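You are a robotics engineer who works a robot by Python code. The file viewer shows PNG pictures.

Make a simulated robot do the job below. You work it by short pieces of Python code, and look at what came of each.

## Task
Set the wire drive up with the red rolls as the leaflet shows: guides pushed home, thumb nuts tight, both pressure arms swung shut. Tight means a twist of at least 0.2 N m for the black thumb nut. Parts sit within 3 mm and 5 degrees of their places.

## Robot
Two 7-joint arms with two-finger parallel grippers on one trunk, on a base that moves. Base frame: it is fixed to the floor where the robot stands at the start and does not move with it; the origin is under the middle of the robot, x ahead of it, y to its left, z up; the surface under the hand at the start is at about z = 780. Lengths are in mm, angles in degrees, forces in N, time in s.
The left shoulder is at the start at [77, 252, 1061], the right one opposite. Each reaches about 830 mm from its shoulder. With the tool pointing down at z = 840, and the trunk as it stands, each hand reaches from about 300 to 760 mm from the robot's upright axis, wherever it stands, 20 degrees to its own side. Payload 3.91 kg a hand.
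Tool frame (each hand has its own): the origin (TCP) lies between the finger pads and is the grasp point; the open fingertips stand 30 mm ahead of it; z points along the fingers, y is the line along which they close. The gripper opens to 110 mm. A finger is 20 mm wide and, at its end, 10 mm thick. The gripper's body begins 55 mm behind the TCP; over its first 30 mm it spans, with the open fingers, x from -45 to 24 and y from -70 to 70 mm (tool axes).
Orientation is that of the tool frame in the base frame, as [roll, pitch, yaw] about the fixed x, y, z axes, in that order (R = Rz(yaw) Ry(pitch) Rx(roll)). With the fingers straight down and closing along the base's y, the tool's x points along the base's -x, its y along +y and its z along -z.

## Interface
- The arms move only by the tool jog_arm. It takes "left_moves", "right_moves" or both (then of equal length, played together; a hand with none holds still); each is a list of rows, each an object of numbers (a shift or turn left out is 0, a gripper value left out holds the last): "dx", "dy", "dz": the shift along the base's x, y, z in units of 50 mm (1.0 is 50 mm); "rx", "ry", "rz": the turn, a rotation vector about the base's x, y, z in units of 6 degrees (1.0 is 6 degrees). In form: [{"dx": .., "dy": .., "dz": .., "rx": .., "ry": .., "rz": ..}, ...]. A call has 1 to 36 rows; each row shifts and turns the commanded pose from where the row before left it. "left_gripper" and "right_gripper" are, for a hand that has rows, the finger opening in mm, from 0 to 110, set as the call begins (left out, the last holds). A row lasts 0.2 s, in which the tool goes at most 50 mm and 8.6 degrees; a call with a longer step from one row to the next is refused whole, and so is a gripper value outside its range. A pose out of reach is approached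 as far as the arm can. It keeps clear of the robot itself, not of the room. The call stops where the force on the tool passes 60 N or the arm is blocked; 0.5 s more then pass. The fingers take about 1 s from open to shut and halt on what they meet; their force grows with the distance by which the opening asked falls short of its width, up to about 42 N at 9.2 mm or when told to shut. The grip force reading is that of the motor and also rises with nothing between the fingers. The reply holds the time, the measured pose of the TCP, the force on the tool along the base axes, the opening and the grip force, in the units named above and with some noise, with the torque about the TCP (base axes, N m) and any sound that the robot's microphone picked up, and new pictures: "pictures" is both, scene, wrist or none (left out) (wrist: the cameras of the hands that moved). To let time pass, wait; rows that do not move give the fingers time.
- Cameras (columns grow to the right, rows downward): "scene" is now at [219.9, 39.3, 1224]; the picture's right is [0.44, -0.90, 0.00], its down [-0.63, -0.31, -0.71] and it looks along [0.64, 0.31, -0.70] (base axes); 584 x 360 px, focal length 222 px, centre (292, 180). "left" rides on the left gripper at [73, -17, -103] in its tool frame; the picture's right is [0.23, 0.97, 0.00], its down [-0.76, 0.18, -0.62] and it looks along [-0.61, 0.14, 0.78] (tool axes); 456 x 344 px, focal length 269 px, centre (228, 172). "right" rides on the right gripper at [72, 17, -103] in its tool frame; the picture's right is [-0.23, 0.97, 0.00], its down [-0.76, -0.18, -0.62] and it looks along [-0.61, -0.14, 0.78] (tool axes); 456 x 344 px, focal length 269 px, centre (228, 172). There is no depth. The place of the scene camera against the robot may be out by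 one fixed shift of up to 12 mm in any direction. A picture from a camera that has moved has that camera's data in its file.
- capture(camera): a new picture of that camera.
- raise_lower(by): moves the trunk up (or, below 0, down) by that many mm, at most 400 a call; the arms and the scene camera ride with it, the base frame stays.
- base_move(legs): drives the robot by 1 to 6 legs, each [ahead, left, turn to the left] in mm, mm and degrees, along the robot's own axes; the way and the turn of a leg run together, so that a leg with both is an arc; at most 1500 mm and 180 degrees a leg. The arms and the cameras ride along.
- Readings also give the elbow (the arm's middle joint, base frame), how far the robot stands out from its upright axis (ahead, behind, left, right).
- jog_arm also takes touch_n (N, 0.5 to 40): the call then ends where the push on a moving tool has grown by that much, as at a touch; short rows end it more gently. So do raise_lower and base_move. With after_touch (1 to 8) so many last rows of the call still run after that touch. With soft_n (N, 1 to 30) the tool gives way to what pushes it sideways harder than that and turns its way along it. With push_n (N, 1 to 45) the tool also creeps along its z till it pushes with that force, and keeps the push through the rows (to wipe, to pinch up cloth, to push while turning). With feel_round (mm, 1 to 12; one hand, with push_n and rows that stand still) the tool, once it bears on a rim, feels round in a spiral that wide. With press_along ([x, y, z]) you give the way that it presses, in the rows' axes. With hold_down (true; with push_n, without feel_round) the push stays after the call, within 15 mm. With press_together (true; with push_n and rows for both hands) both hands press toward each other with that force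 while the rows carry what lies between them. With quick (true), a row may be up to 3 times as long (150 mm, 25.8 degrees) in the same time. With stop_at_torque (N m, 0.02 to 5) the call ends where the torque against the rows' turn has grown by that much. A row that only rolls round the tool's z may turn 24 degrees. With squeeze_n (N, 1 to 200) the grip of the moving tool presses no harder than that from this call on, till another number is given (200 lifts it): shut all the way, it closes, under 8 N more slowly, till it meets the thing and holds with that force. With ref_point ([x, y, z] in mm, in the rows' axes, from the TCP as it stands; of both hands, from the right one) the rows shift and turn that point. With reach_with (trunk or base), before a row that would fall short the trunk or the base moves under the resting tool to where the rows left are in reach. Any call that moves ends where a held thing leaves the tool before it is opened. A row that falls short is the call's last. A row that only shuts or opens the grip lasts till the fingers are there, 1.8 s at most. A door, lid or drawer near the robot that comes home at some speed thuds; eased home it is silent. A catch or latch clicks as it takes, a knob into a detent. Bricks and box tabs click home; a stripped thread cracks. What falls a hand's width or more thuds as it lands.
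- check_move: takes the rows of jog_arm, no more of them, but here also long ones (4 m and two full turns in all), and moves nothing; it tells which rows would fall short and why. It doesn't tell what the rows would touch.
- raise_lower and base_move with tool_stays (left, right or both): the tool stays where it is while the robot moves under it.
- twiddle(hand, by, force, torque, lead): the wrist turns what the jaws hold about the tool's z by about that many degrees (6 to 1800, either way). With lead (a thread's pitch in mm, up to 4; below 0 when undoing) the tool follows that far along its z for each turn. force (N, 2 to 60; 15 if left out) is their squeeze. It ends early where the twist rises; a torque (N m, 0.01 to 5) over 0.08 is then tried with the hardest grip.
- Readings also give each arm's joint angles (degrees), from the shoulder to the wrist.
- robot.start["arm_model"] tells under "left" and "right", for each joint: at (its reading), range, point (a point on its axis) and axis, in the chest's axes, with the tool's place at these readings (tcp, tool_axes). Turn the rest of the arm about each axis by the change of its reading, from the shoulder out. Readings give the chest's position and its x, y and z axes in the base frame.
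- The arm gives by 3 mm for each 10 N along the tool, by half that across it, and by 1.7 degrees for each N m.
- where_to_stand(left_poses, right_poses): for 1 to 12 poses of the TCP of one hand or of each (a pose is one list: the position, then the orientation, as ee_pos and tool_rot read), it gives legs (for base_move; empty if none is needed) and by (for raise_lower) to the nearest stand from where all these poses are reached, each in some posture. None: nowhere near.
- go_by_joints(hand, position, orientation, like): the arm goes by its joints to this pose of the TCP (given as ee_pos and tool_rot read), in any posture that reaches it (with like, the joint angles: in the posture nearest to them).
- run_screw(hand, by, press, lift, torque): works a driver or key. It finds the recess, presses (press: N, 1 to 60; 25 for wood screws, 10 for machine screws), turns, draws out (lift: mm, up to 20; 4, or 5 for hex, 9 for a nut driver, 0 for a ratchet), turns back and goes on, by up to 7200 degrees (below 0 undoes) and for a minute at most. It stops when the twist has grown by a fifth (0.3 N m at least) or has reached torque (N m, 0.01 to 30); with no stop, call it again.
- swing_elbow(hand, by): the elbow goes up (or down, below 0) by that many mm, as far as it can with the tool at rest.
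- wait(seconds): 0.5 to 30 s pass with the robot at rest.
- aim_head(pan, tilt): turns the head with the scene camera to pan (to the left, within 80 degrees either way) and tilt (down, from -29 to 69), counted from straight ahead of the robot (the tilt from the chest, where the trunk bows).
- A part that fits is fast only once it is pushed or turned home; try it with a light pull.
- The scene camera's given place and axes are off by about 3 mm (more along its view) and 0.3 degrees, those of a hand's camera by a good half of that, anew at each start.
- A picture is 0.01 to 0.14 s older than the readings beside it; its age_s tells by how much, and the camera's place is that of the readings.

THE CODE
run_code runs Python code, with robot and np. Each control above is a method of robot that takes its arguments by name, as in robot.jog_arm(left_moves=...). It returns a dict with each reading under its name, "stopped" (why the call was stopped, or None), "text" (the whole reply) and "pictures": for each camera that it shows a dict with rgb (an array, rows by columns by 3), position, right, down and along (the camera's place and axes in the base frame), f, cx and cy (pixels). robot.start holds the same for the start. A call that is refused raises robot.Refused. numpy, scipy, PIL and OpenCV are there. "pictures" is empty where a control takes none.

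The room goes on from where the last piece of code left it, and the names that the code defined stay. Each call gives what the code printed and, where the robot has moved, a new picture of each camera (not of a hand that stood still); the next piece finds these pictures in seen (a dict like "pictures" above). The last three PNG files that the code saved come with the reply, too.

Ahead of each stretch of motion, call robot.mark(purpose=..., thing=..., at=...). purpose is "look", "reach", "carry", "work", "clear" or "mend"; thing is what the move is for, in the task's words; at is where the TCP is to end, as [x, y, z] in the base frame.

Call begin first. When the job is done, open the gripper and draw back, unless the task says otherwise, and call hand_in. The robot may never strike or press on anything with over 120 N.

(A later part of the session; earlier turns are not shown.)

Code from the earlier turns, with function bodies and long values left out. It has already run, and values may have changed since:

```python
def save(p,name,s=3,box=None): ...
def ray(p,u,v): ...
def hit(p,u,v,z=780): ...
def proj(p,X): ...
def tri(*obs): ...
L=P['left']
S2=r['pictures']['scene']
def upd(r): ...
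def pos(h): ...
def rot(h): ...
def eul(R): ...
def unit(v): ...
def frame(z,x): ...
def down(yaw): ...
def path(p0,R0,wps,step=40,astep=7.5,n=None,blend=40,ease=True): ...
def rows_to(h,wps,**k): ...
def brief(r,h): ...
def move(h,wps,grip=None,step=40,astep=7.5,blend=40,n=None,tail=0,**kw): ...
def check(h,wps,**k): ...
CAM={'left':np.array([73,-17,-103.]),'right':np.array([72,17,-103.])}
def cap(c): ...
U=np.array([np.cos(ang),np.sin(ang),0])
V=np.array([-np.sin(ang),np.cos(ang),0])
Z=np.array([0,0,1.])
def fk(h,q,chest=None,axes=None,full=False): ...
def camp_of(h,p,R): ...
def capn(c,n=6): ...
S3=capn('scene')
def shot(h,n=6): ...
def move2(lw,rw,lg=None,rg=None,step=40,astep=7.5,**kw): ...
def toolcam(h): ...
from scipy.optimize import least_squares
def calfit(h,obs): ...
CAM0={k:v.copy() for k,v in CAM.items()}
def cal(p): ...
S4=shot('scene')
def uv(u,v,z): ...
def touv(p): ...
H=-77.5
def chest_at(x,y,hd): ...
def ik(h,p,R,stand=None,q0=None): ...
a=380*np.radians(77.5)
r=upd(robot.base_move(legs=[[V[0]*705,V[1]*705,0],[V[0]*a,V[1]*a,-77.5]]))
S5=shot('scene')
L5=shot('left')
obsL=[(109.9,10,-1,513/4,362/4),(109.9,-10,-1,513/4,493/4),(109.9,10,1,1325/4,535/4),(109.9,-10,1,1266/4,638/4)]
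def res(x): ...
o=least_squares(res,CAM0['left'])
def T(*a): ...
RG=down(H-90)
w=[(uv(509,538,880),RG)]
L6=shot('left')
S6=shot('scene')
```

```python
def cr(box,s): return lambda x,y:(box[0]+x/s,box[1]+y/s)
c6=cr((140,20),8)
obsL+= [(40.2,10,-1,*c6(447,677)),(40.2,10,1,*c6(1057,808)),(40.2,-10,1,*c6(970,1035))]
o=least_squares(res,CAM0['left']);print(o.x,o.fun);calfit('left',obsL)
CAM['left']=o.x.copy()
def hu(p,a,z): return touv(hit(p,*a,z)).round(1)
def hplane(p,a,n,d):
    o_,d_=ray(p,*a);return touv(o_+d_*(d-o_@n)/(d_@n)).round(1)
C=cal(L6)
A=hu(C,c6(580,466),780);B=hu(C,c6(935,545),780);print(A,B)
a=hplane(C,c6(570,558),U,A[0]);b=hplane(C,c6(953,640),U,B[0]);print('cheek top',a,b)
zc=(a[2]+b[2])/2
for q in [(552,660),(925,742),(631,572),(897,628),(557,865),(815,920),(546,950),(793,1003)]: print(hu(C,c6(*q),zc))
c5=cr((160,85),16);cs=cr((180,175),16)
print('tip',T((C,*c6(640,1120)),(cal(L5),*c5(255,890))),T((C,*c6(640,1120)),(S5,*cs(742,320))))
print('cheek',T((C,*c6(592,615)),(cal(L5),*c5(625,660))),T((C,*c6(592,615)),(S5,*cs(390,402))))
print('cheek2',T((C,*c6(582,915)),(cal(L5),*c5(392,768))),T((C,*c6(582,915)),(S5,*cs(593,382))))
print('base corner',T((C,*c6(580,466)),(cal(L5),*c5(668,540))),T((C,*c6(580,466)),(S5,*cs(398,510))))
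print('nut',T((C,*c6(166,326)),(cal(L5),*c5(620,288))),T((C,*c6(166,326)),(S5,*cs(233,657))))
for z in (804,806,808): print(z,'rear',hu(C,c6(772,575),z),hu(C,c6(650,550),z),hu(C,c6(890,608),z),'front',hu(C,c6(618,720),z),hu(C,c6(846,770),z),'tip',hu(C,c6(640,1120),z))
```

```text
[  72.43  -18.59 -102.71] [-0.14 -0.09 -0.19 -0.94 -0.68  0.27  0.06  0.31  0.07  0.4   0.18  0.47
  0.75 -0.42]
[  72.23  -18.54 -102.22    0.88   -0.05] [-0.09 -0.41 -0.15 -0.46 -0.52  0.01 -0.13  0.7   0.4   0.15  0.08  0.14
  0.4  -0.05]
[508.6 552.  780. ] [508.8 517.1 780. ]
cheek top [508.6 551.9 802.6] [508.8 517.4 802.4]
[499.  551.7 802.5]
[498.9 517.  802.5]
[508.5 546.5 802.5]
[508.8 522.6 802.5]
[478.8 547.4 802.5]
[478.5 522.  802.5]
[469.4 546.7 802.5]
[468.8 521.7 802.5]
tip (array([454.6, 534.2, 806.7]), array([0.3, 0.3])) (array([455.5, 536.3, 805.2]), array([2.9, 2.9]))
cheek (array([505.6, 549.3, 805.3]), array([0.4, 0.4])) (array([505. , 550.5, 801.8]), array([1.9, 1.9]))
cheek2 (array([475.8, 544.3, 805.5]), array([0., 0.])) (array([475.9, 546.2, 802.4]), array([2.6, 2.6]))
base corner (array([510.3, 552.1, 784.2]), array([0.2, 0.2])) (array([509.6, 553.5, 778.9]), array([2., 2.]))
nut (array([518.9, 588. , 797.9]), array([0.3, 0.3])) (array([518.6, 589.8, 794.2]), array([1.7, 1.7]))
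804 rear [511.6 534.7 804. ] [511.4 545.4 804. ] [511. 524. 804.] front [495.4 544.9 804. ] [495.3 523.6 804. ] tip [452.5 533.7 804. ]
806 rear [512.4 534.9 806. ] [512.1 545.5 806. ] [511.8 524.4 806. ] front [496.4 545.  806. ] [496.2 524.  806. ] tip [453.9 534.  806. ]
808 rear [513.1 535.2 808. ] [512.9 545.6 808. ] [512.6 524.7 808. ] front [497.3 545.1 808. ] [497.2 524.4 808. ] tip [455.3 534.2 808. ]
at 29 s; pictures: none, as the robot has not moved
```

```python
RG=down(H-90+0.3)
move('left',[(uv(507.3,534.7,837),RG)],grip=27,step=15)
L7=shot('left');save(L7,'l0.png',8,(150,60,310,220))
r=move('left',[(pos('left')-Z*7,None)],step=0.6,touch_n=2.5)
print(touv(pos('left')))
L8=shot('left');save(L8,'l.png',8,(150,60,310,220))
```

```text
left stopped None pos [380.1, 631.8, 836.7] rot [179.8, -0.1, 12.9] F [0.5, 0.1, 0.1] T [-0.06, -0.02, 0.04] gap 26.9 grip 0.0 q [-41.3, 145.0, 60.5, 94.1, 102.6, -69.7, -36.5] elbow [544.2, 873.7, 1127.2]
{"left joints allow a turn about the tool's z of": [130.0, -210.0]}
cam in tool [  73.83  -17.03 -104.53] [-60.7   14.12  78.2 ]
left stopped stopped in row 9 (left hand): the force on the tool changed by as much as was asked; the commanded pose now lies on the row's line, as far along as the tool got pos [379.2, 631.9, 834.3] rot [179.9, -0.1, 12.9] F [-0.1, -0.1, 0.1] T [0.02, 0.0, -0.02] gap 26.9 grip 0.1 q [-41.6, 145.1, 60.3, 94.0, 102.4, -69.4, -36.5] elbow [543.4, 872.9, 1127.3]
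{"left joints allow a turn about the tool's z of": [130.0, -210.0], 'stopped in row 9 (left hand)': "the force on the tool changed by as much as was asked; the commanded pose now lies on the row's line, as far along as the tool got"}
[506.98 534.85 834.3 ]
cam in tool [  75.55  -17.13 -104.3 ] [-60.61  14.27  78.26]
at 33 s; pictures: scene, left, l0.png, l.png
```

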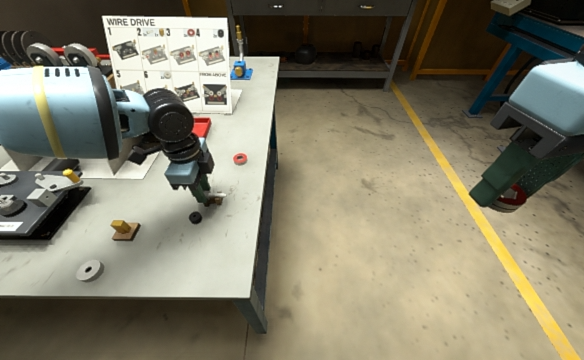

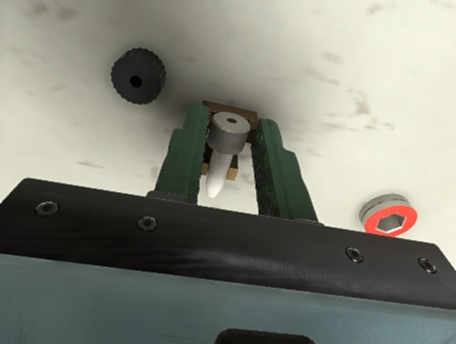

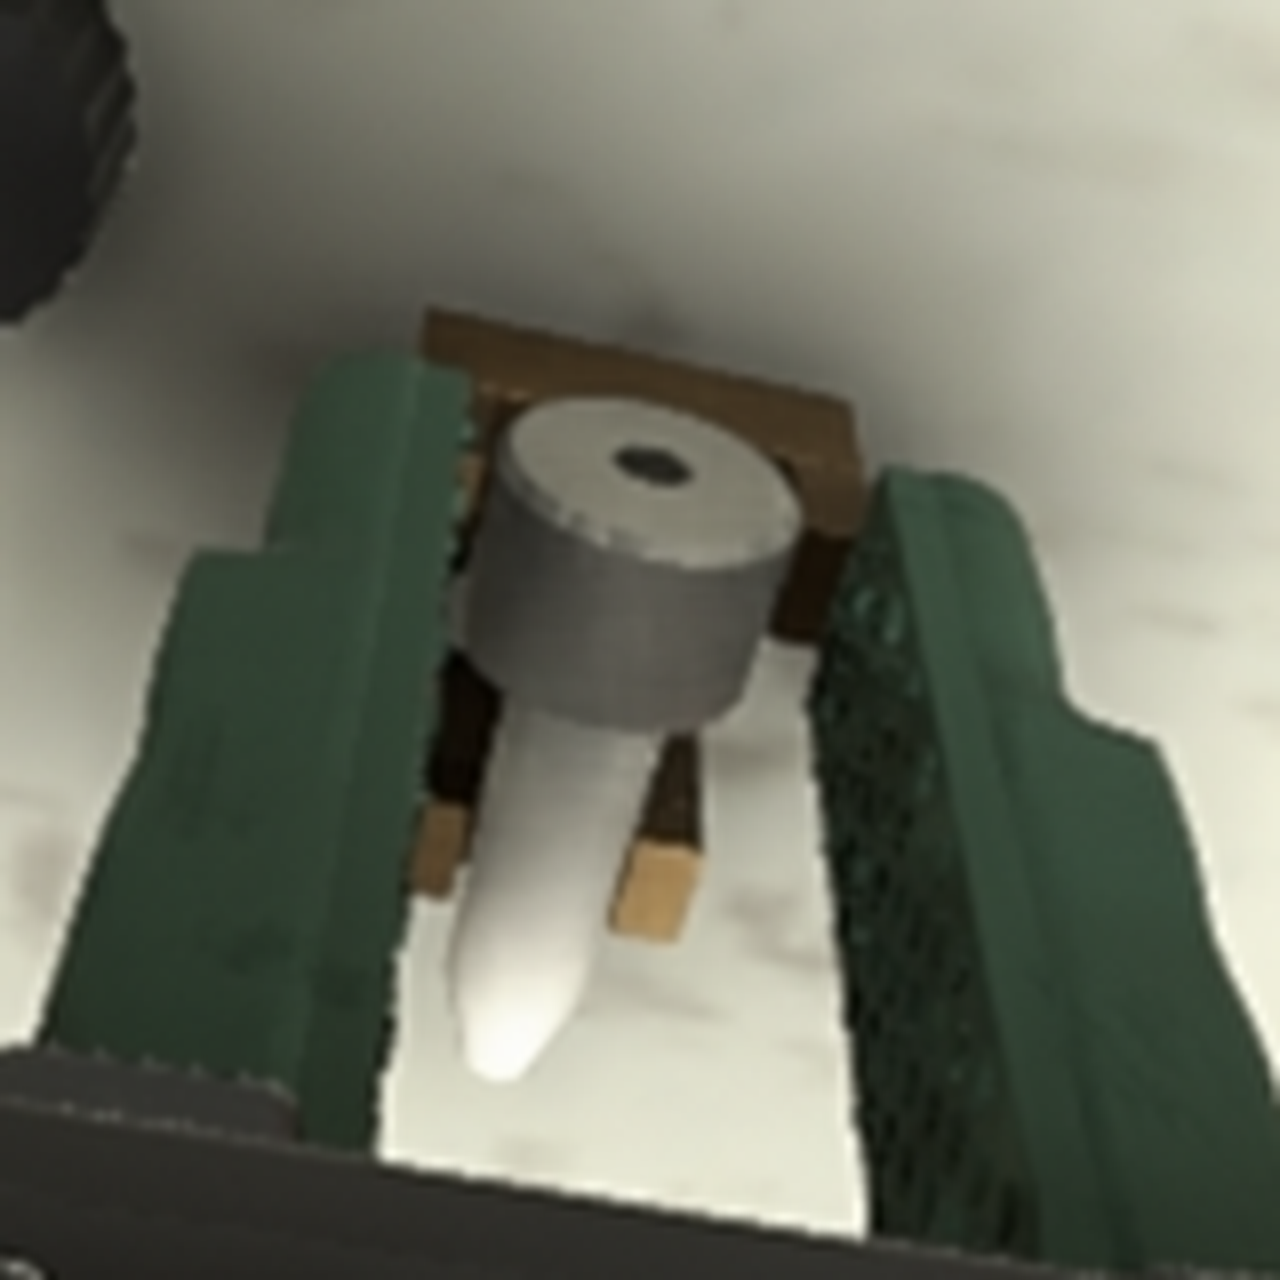

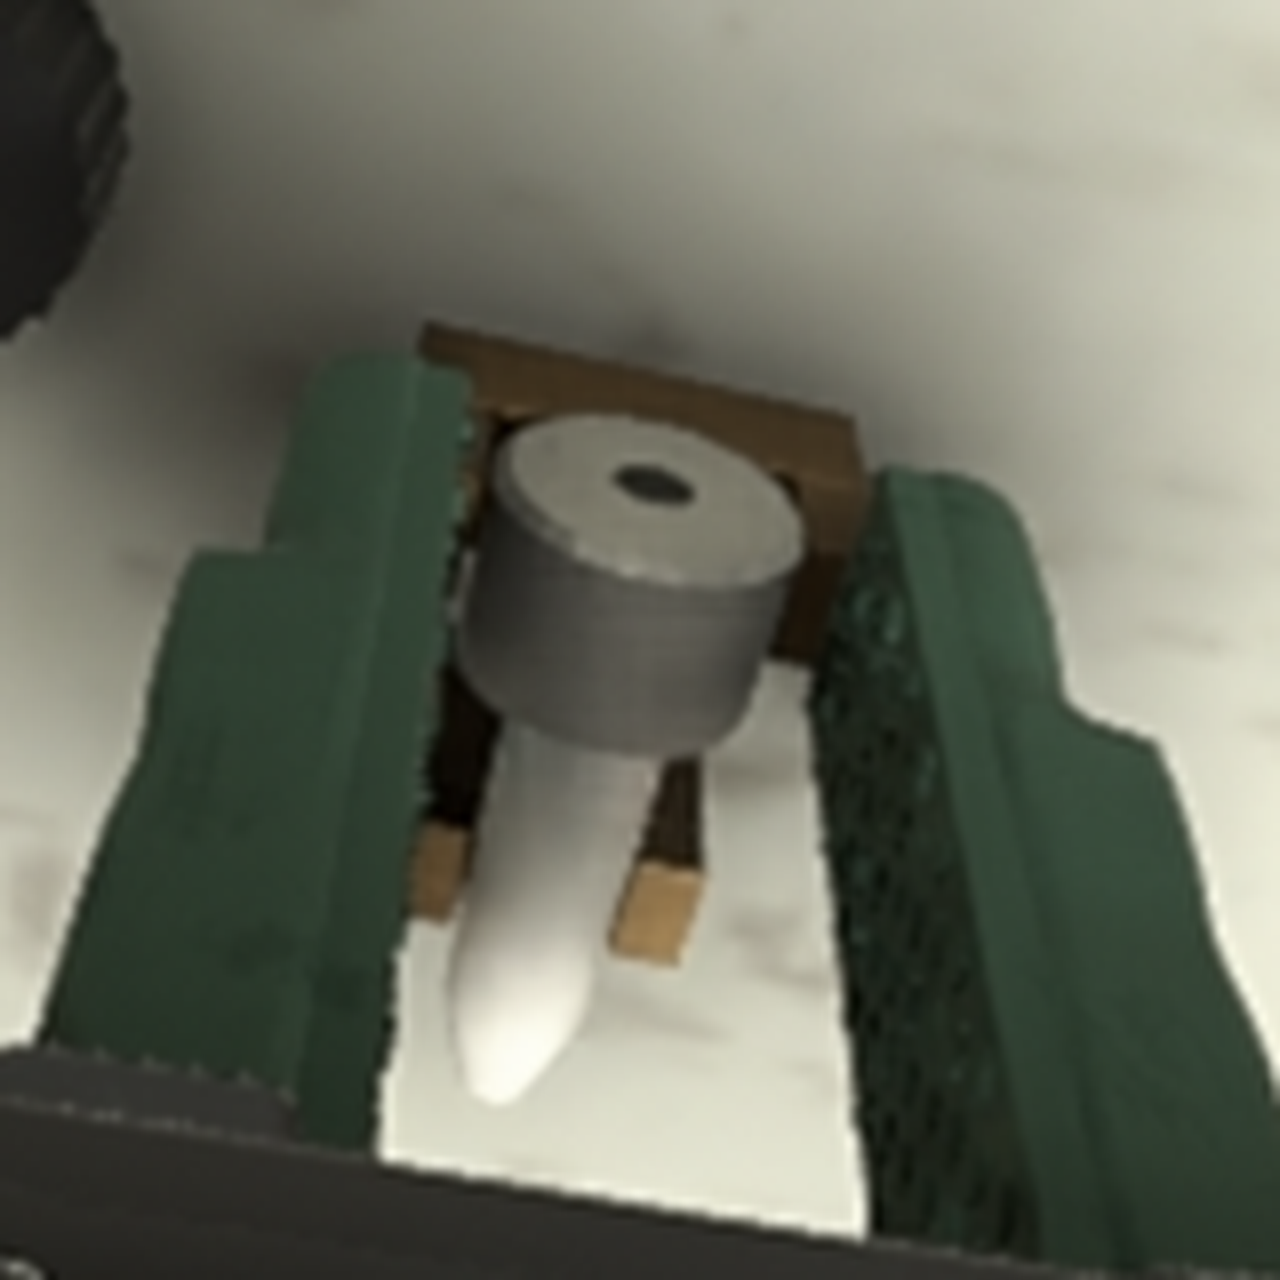

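```python
r=upd(robot.jog_arm(left_moves=[{'dz':-0.7/50,'dx':V[0]*.4/50,'dy':V[1]*.4/50}]+[{'dx':0}]*6,left_gripper=0,squeeze_n=22));brief(r,'left')
L9=shot('left');save(L9,'l0.png',8,(150,60,310,220))
robot.mark(purpose="carry",thing="inlet guide",at=uv(1100,566,876).tolist())
r=move('left',[(pos('left')+Z*8,None)],step=4)
L10=shot('left');save(L10,'l.png',8,(150,60,310,220))
```

```text
left stopped None pos [379.1, 632.1, 834.3] rot [179.9, -0.1, 12.8] F [0.0, 1.8, 2.4] T [0.01, 0.04, 0.02] gap 20.8 grip 19.2 q [-41.6, 145.1, 60.3, 94.0, 102.4, -69.4, -36.5] elbow [543.4, 872.9, 1127.3]
{'left_mean force': [0.44, 0.57, 2.56], 'right_mean force': [0.03, -0.17, -0.77], "left joints allow a turn about the tool's z of": [130.0, -210.0]}
cam in tool [  75.52  -17.26 -104.3 ] [-60.6   14.3   78.26]
left stopped None pos [380.5, 631.8, 840.9] rot [179.9, -0.2, 12.8] F [-0.5, -0.1, 0.1] T [-0.01, 0.0, -0.02] gap 20.8 grip 19.5 q [-40.8, 145.0, 60.5, 94.2, 103.0, -70.1, -36.6] elbow [546.0, 873.5, 1127.9]
{"left joints allow a turn about the tool's z of": [130.0, -210.0]}
cam in tool [  74.61  -17.41 -104.07] [-60.83  14.2   78.08]
at 36 s; pictures: scene, left, l0.png, l.png
```

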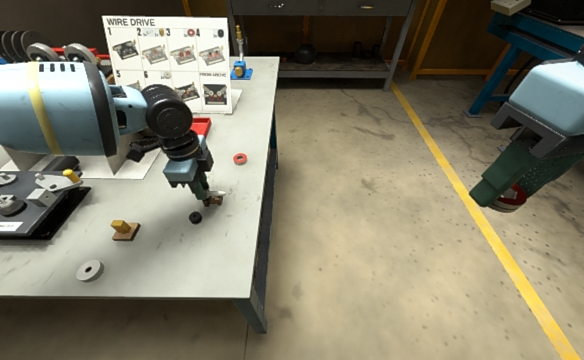

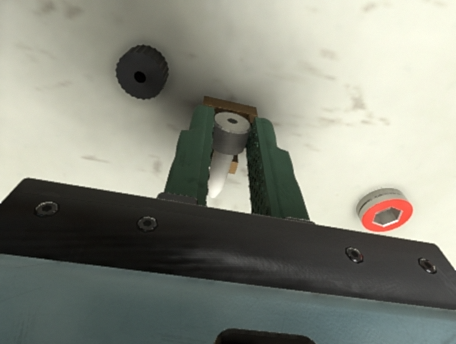

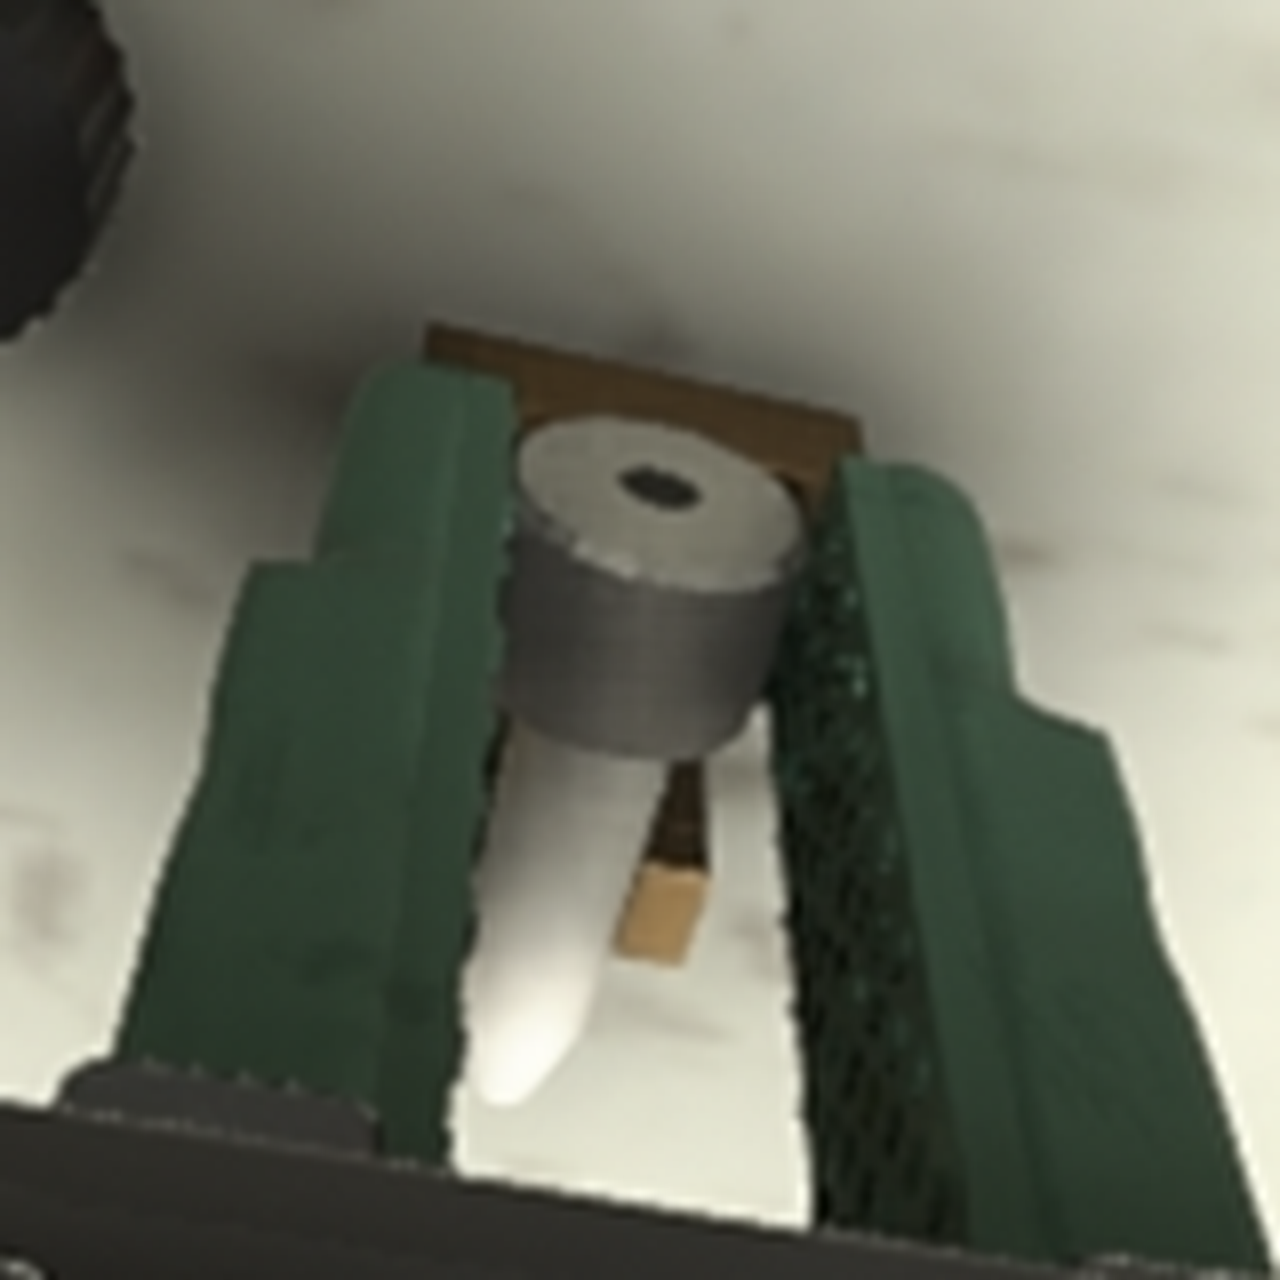

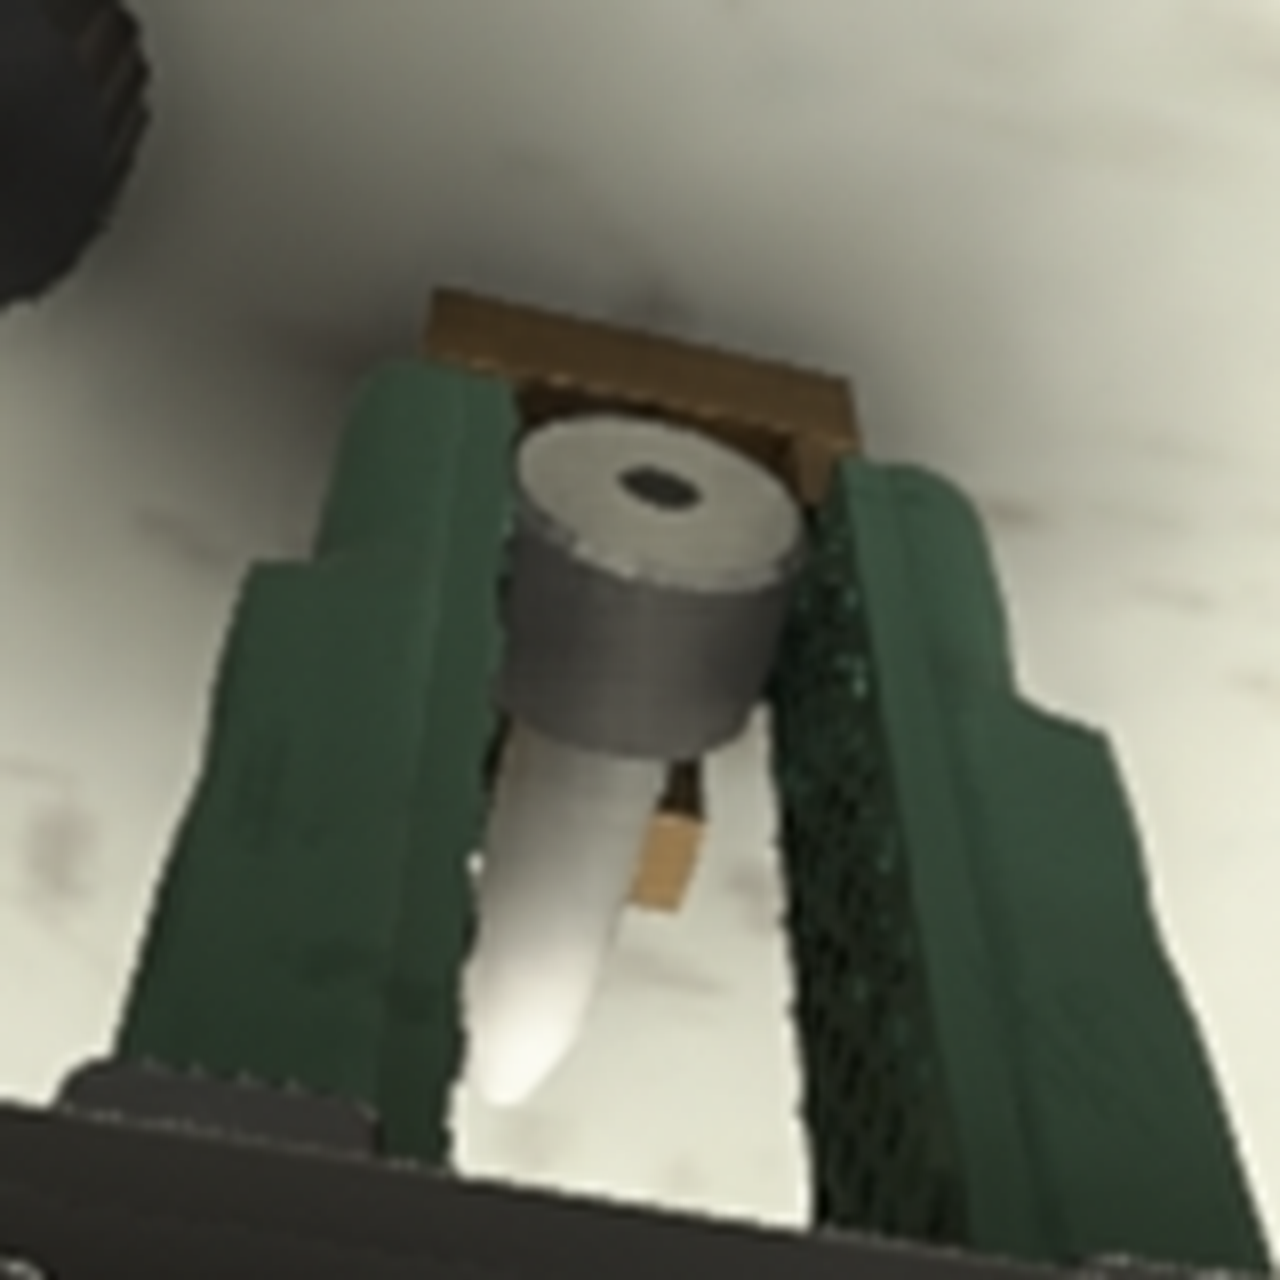

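```python
w=[(uv(507,540,900),RG),(uv(620,590,960),RG),(uv(720,600,960),RG)]
check('left',w)
move('left',w,step=30)
r=upd(robot.aim_head(pan=38,tilt=48))
S7=shot('scene');save(S7,'s.png',3)
L11=shot('left');save(L11,'l.png',4,(0,0,456,240))
```

```text
every row is in reach
left stopped None pos [572.1, 743.5, 961.4] rot [-179.6, 0.3, 13.0] F [0.7, -0.5, 0.4] T [-0.02, -0.03, 0.03] gap 20.8 grip 19.3 q [-20.3, 113.2, 58.2, 100.8, 104.6, -90.6, -59.9] elbow [637.7, 1044.0, 1141.5]
{"left joints allow a turn about the tool's z of": [110.0, -230.0]}
cam in tool [  73.51  -16.06 -103.58] [-60.83  14.05  78.11]
at 40 s; pictures: scene, left, s.png, l.png
```

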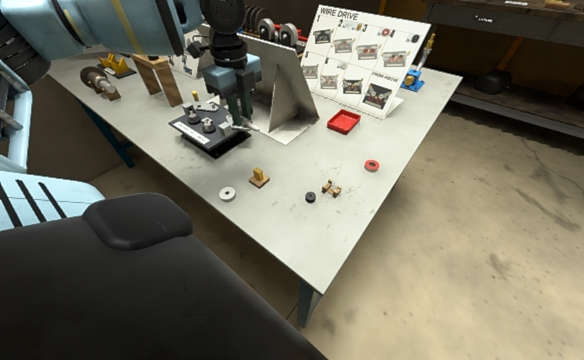

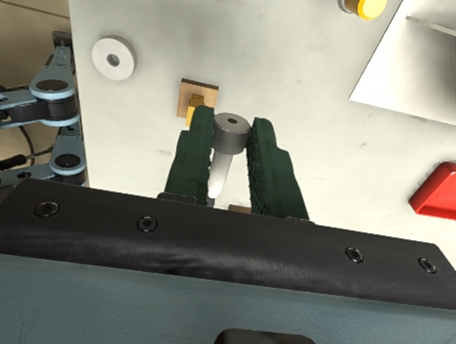

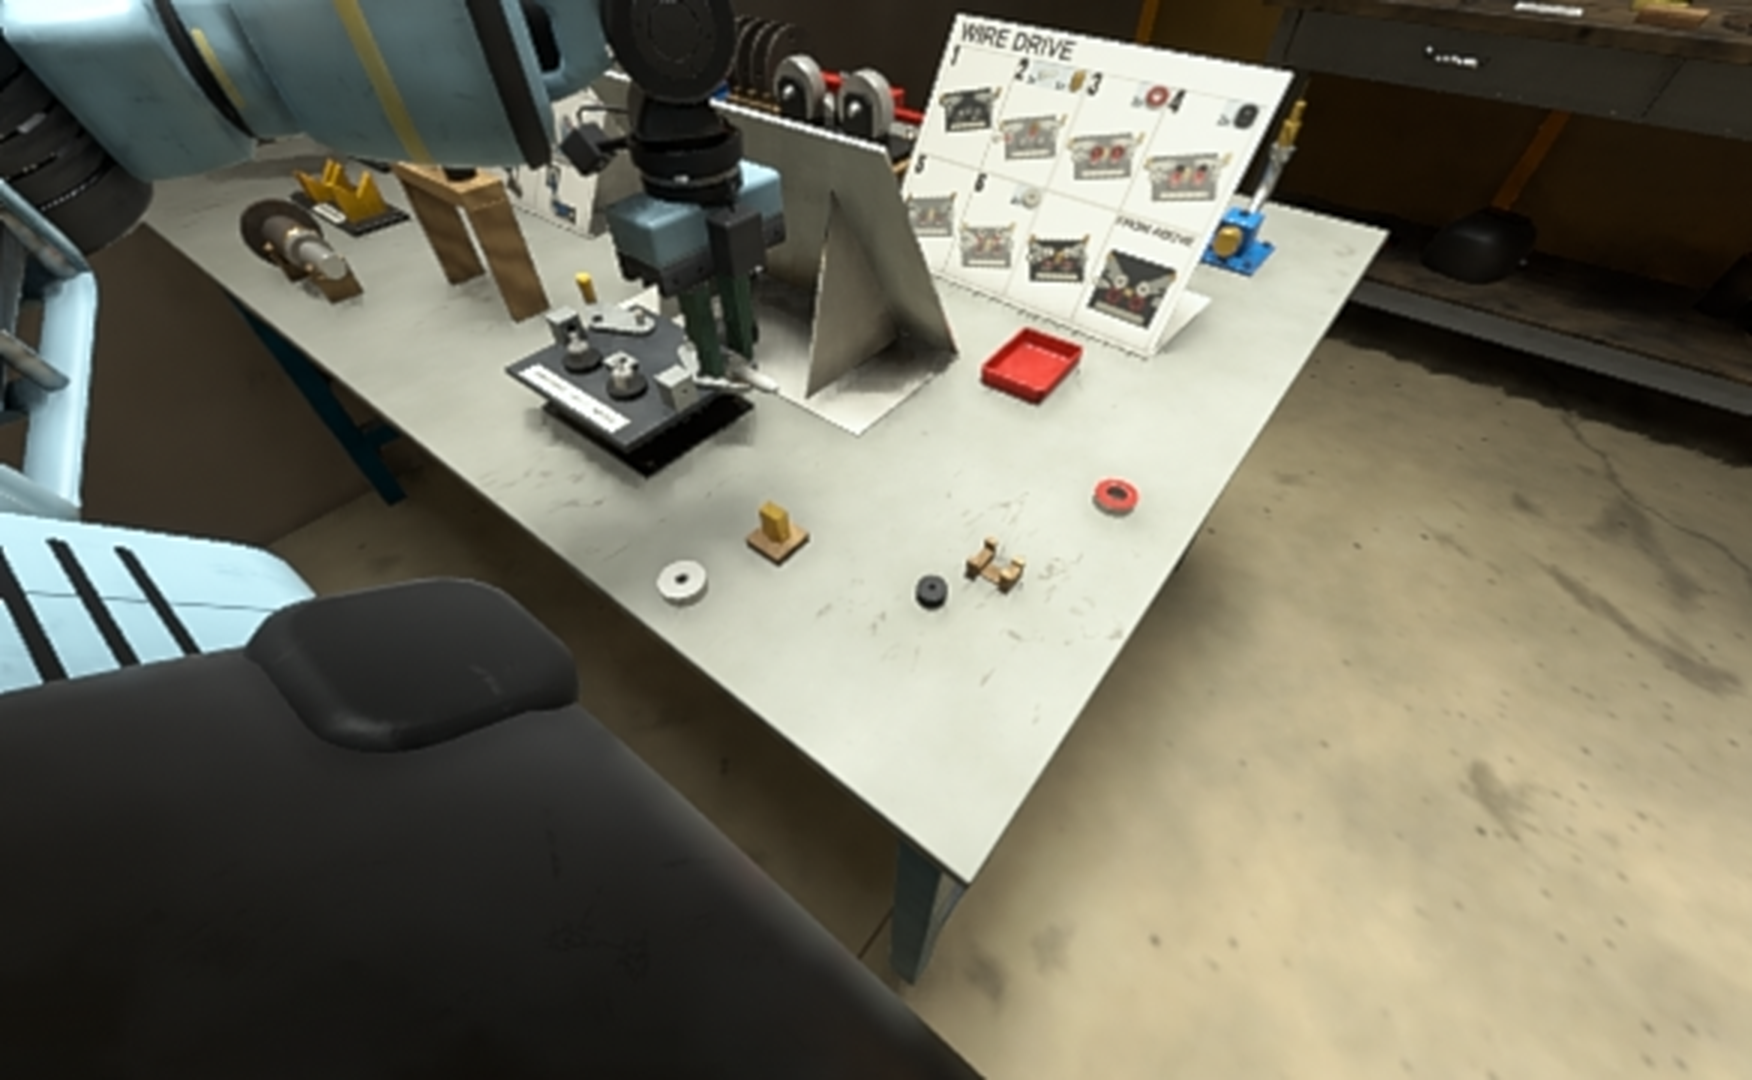

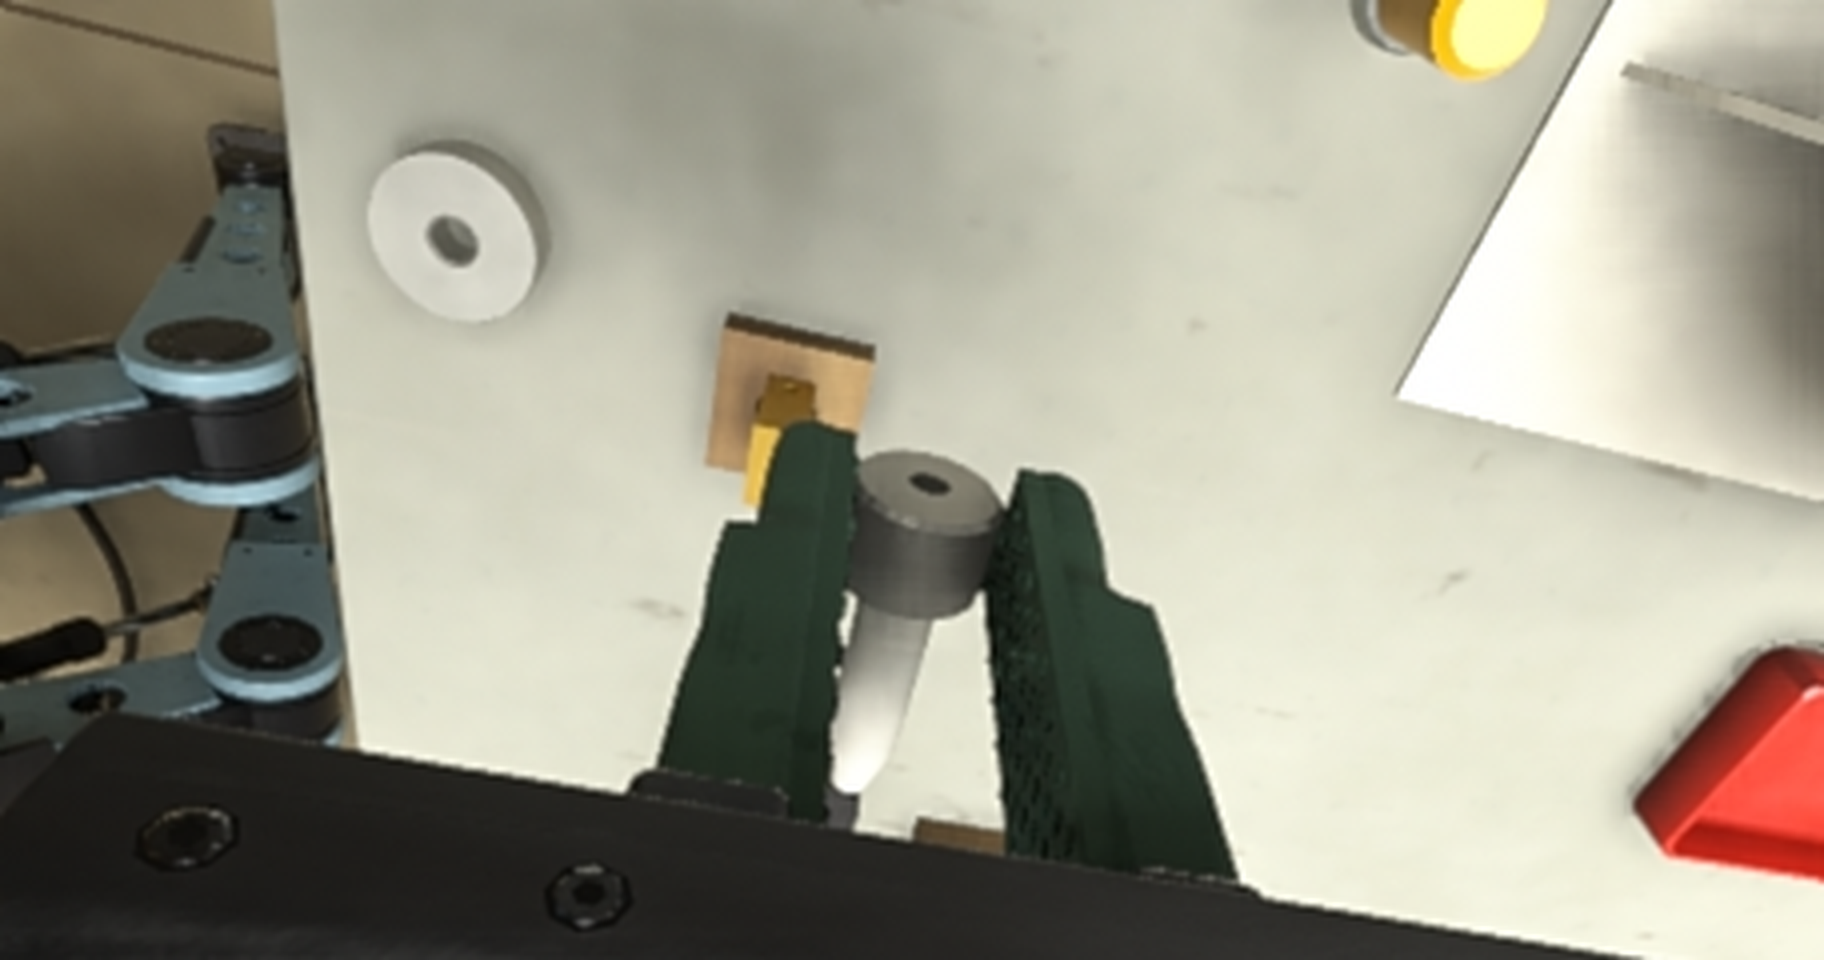

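```python
for q in [(515,322),(550,310),(450,285),(485,275)]: print(hu(S7,(q[0]/3,q[1]/3),780))
u0=hu(S7,(515/3,322/3),780)[0]
print(hplane(S7,(463/3,190/3),U,u0),hplane(S7,(500/3,181/3),U,u0))
print('dark top',T((S2,1392/3,372/3),(S4,178/3,100/3)), hplane(S2,(1392/3,372/3),U,u0+60))
for n,q,z in [('inlet top',(561,315),860),('outlet top',(672,374),860),('knob',(583,277),870),('plate',(503,369),830),('plate',(628,447),830)]: print(n,hu(S7,(q[0]/3,q[1]/3),z))
cs6=cr((0,130),6)
print('outlet hole',T((cal(L5),1594/4,260/4),(S6,*cs6(283,402))))
print('outlet top corners',T((cal(L5),1614/4,227/4),(S6,*cs6(220,418))),T((cal(L5),1692/4,208/4),(S6,*cs6(160,412))),T((cal(L5),1609/4,309/4),(S6,*cs6(278,353))))
print('whiteA',T((cal(L11),452/4,241/4),(S6,*cs6(531,836))))
save(S7,'s.png',10,(140,70,270,170))
```

```text
[1177.   565.4  780. ]
[1168.3  521.3  780. ]
[1331.   566.7  780. ]
[1320.2  522.3  780. ]
[1177.   559.   933.9] [1177.   516.6  931. ]
dark top (array([1329.6,  583. ,  967.8]), array([3.5, 3.5])) [1237.   541.9  987.2]
inlet top [1001.4  585.8  860. ]
outlet top [828.8 583.9 860. ]
knob [1033.6  532.4  870. ]
plate [1010.2  659.8  830. ]
plate [811.5 657.7 830. ]
outlet hole (array([817.7, 579.2, 845.7]), array([0.1, 0.1]))
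outlet top corners (array([817. , 594.9, 857.9]), array([0.5, 0.5])) (array([842. , 592.1, 856. ]), array([0.4, 0.4])) (array([817.8, 566.7, 858.5]), array([0.7, 0.7]))
whiteA (array([687. , 711.1, 792.1]), array([1.9, 1.9]))
at 40 s; pictures: s.png
```

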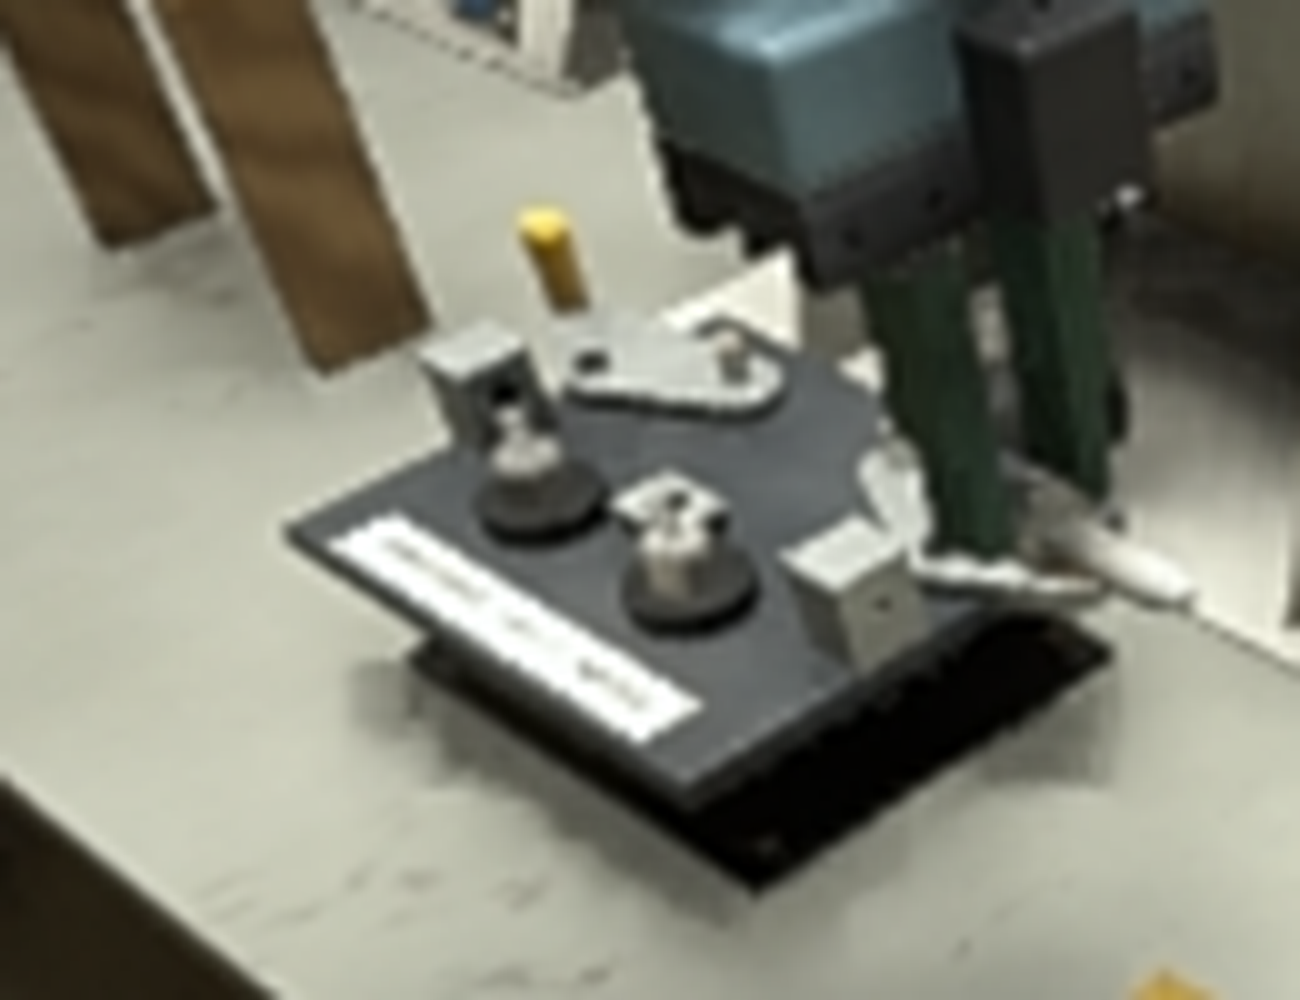

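```python
robot.mark(purpose="carry",thing="inlet guide",at=uv(1067,580,874).tolist())
r=upd(robot.base_move(legs=[[10,205,0]]))
print(r['stopped'],r.get('cut short'),r['robot x, y, heading'],touv(np.array([*r['robot x, y, heading'][:2],0])));brief(r,'left');print(touv(pos('left')))
L12=shot('left');save(L12,'l.png',4,(0,0,456,240))
S8=shot('scene');save(S8,'s.png',4,(0,0,400,260))
```

```text
None None [257.8, 1162.8, -77.1] [ 503.37 1079.44    0.  ]
left stopped None pos [774.0, 778.9, 961.3] rot [-179.6, 0.3, 13.0] F [0.2, 1.0, 0.4] T [0.02, 0.01, 0.01] gap 20.8 grip 19.1 q [-20.4, 113.2, 58.2, 100.8, 104.6, -90.6, -59.8] elbow [839.1, 1082.5, 1144.4]
[924.24 592.91 961.3 ]
cam in tool [  73.12  -16.15 -103.17] [-60.81  14.01  78.14]
at 43 s; pictures: scene, right, left, l.png, s.png
```

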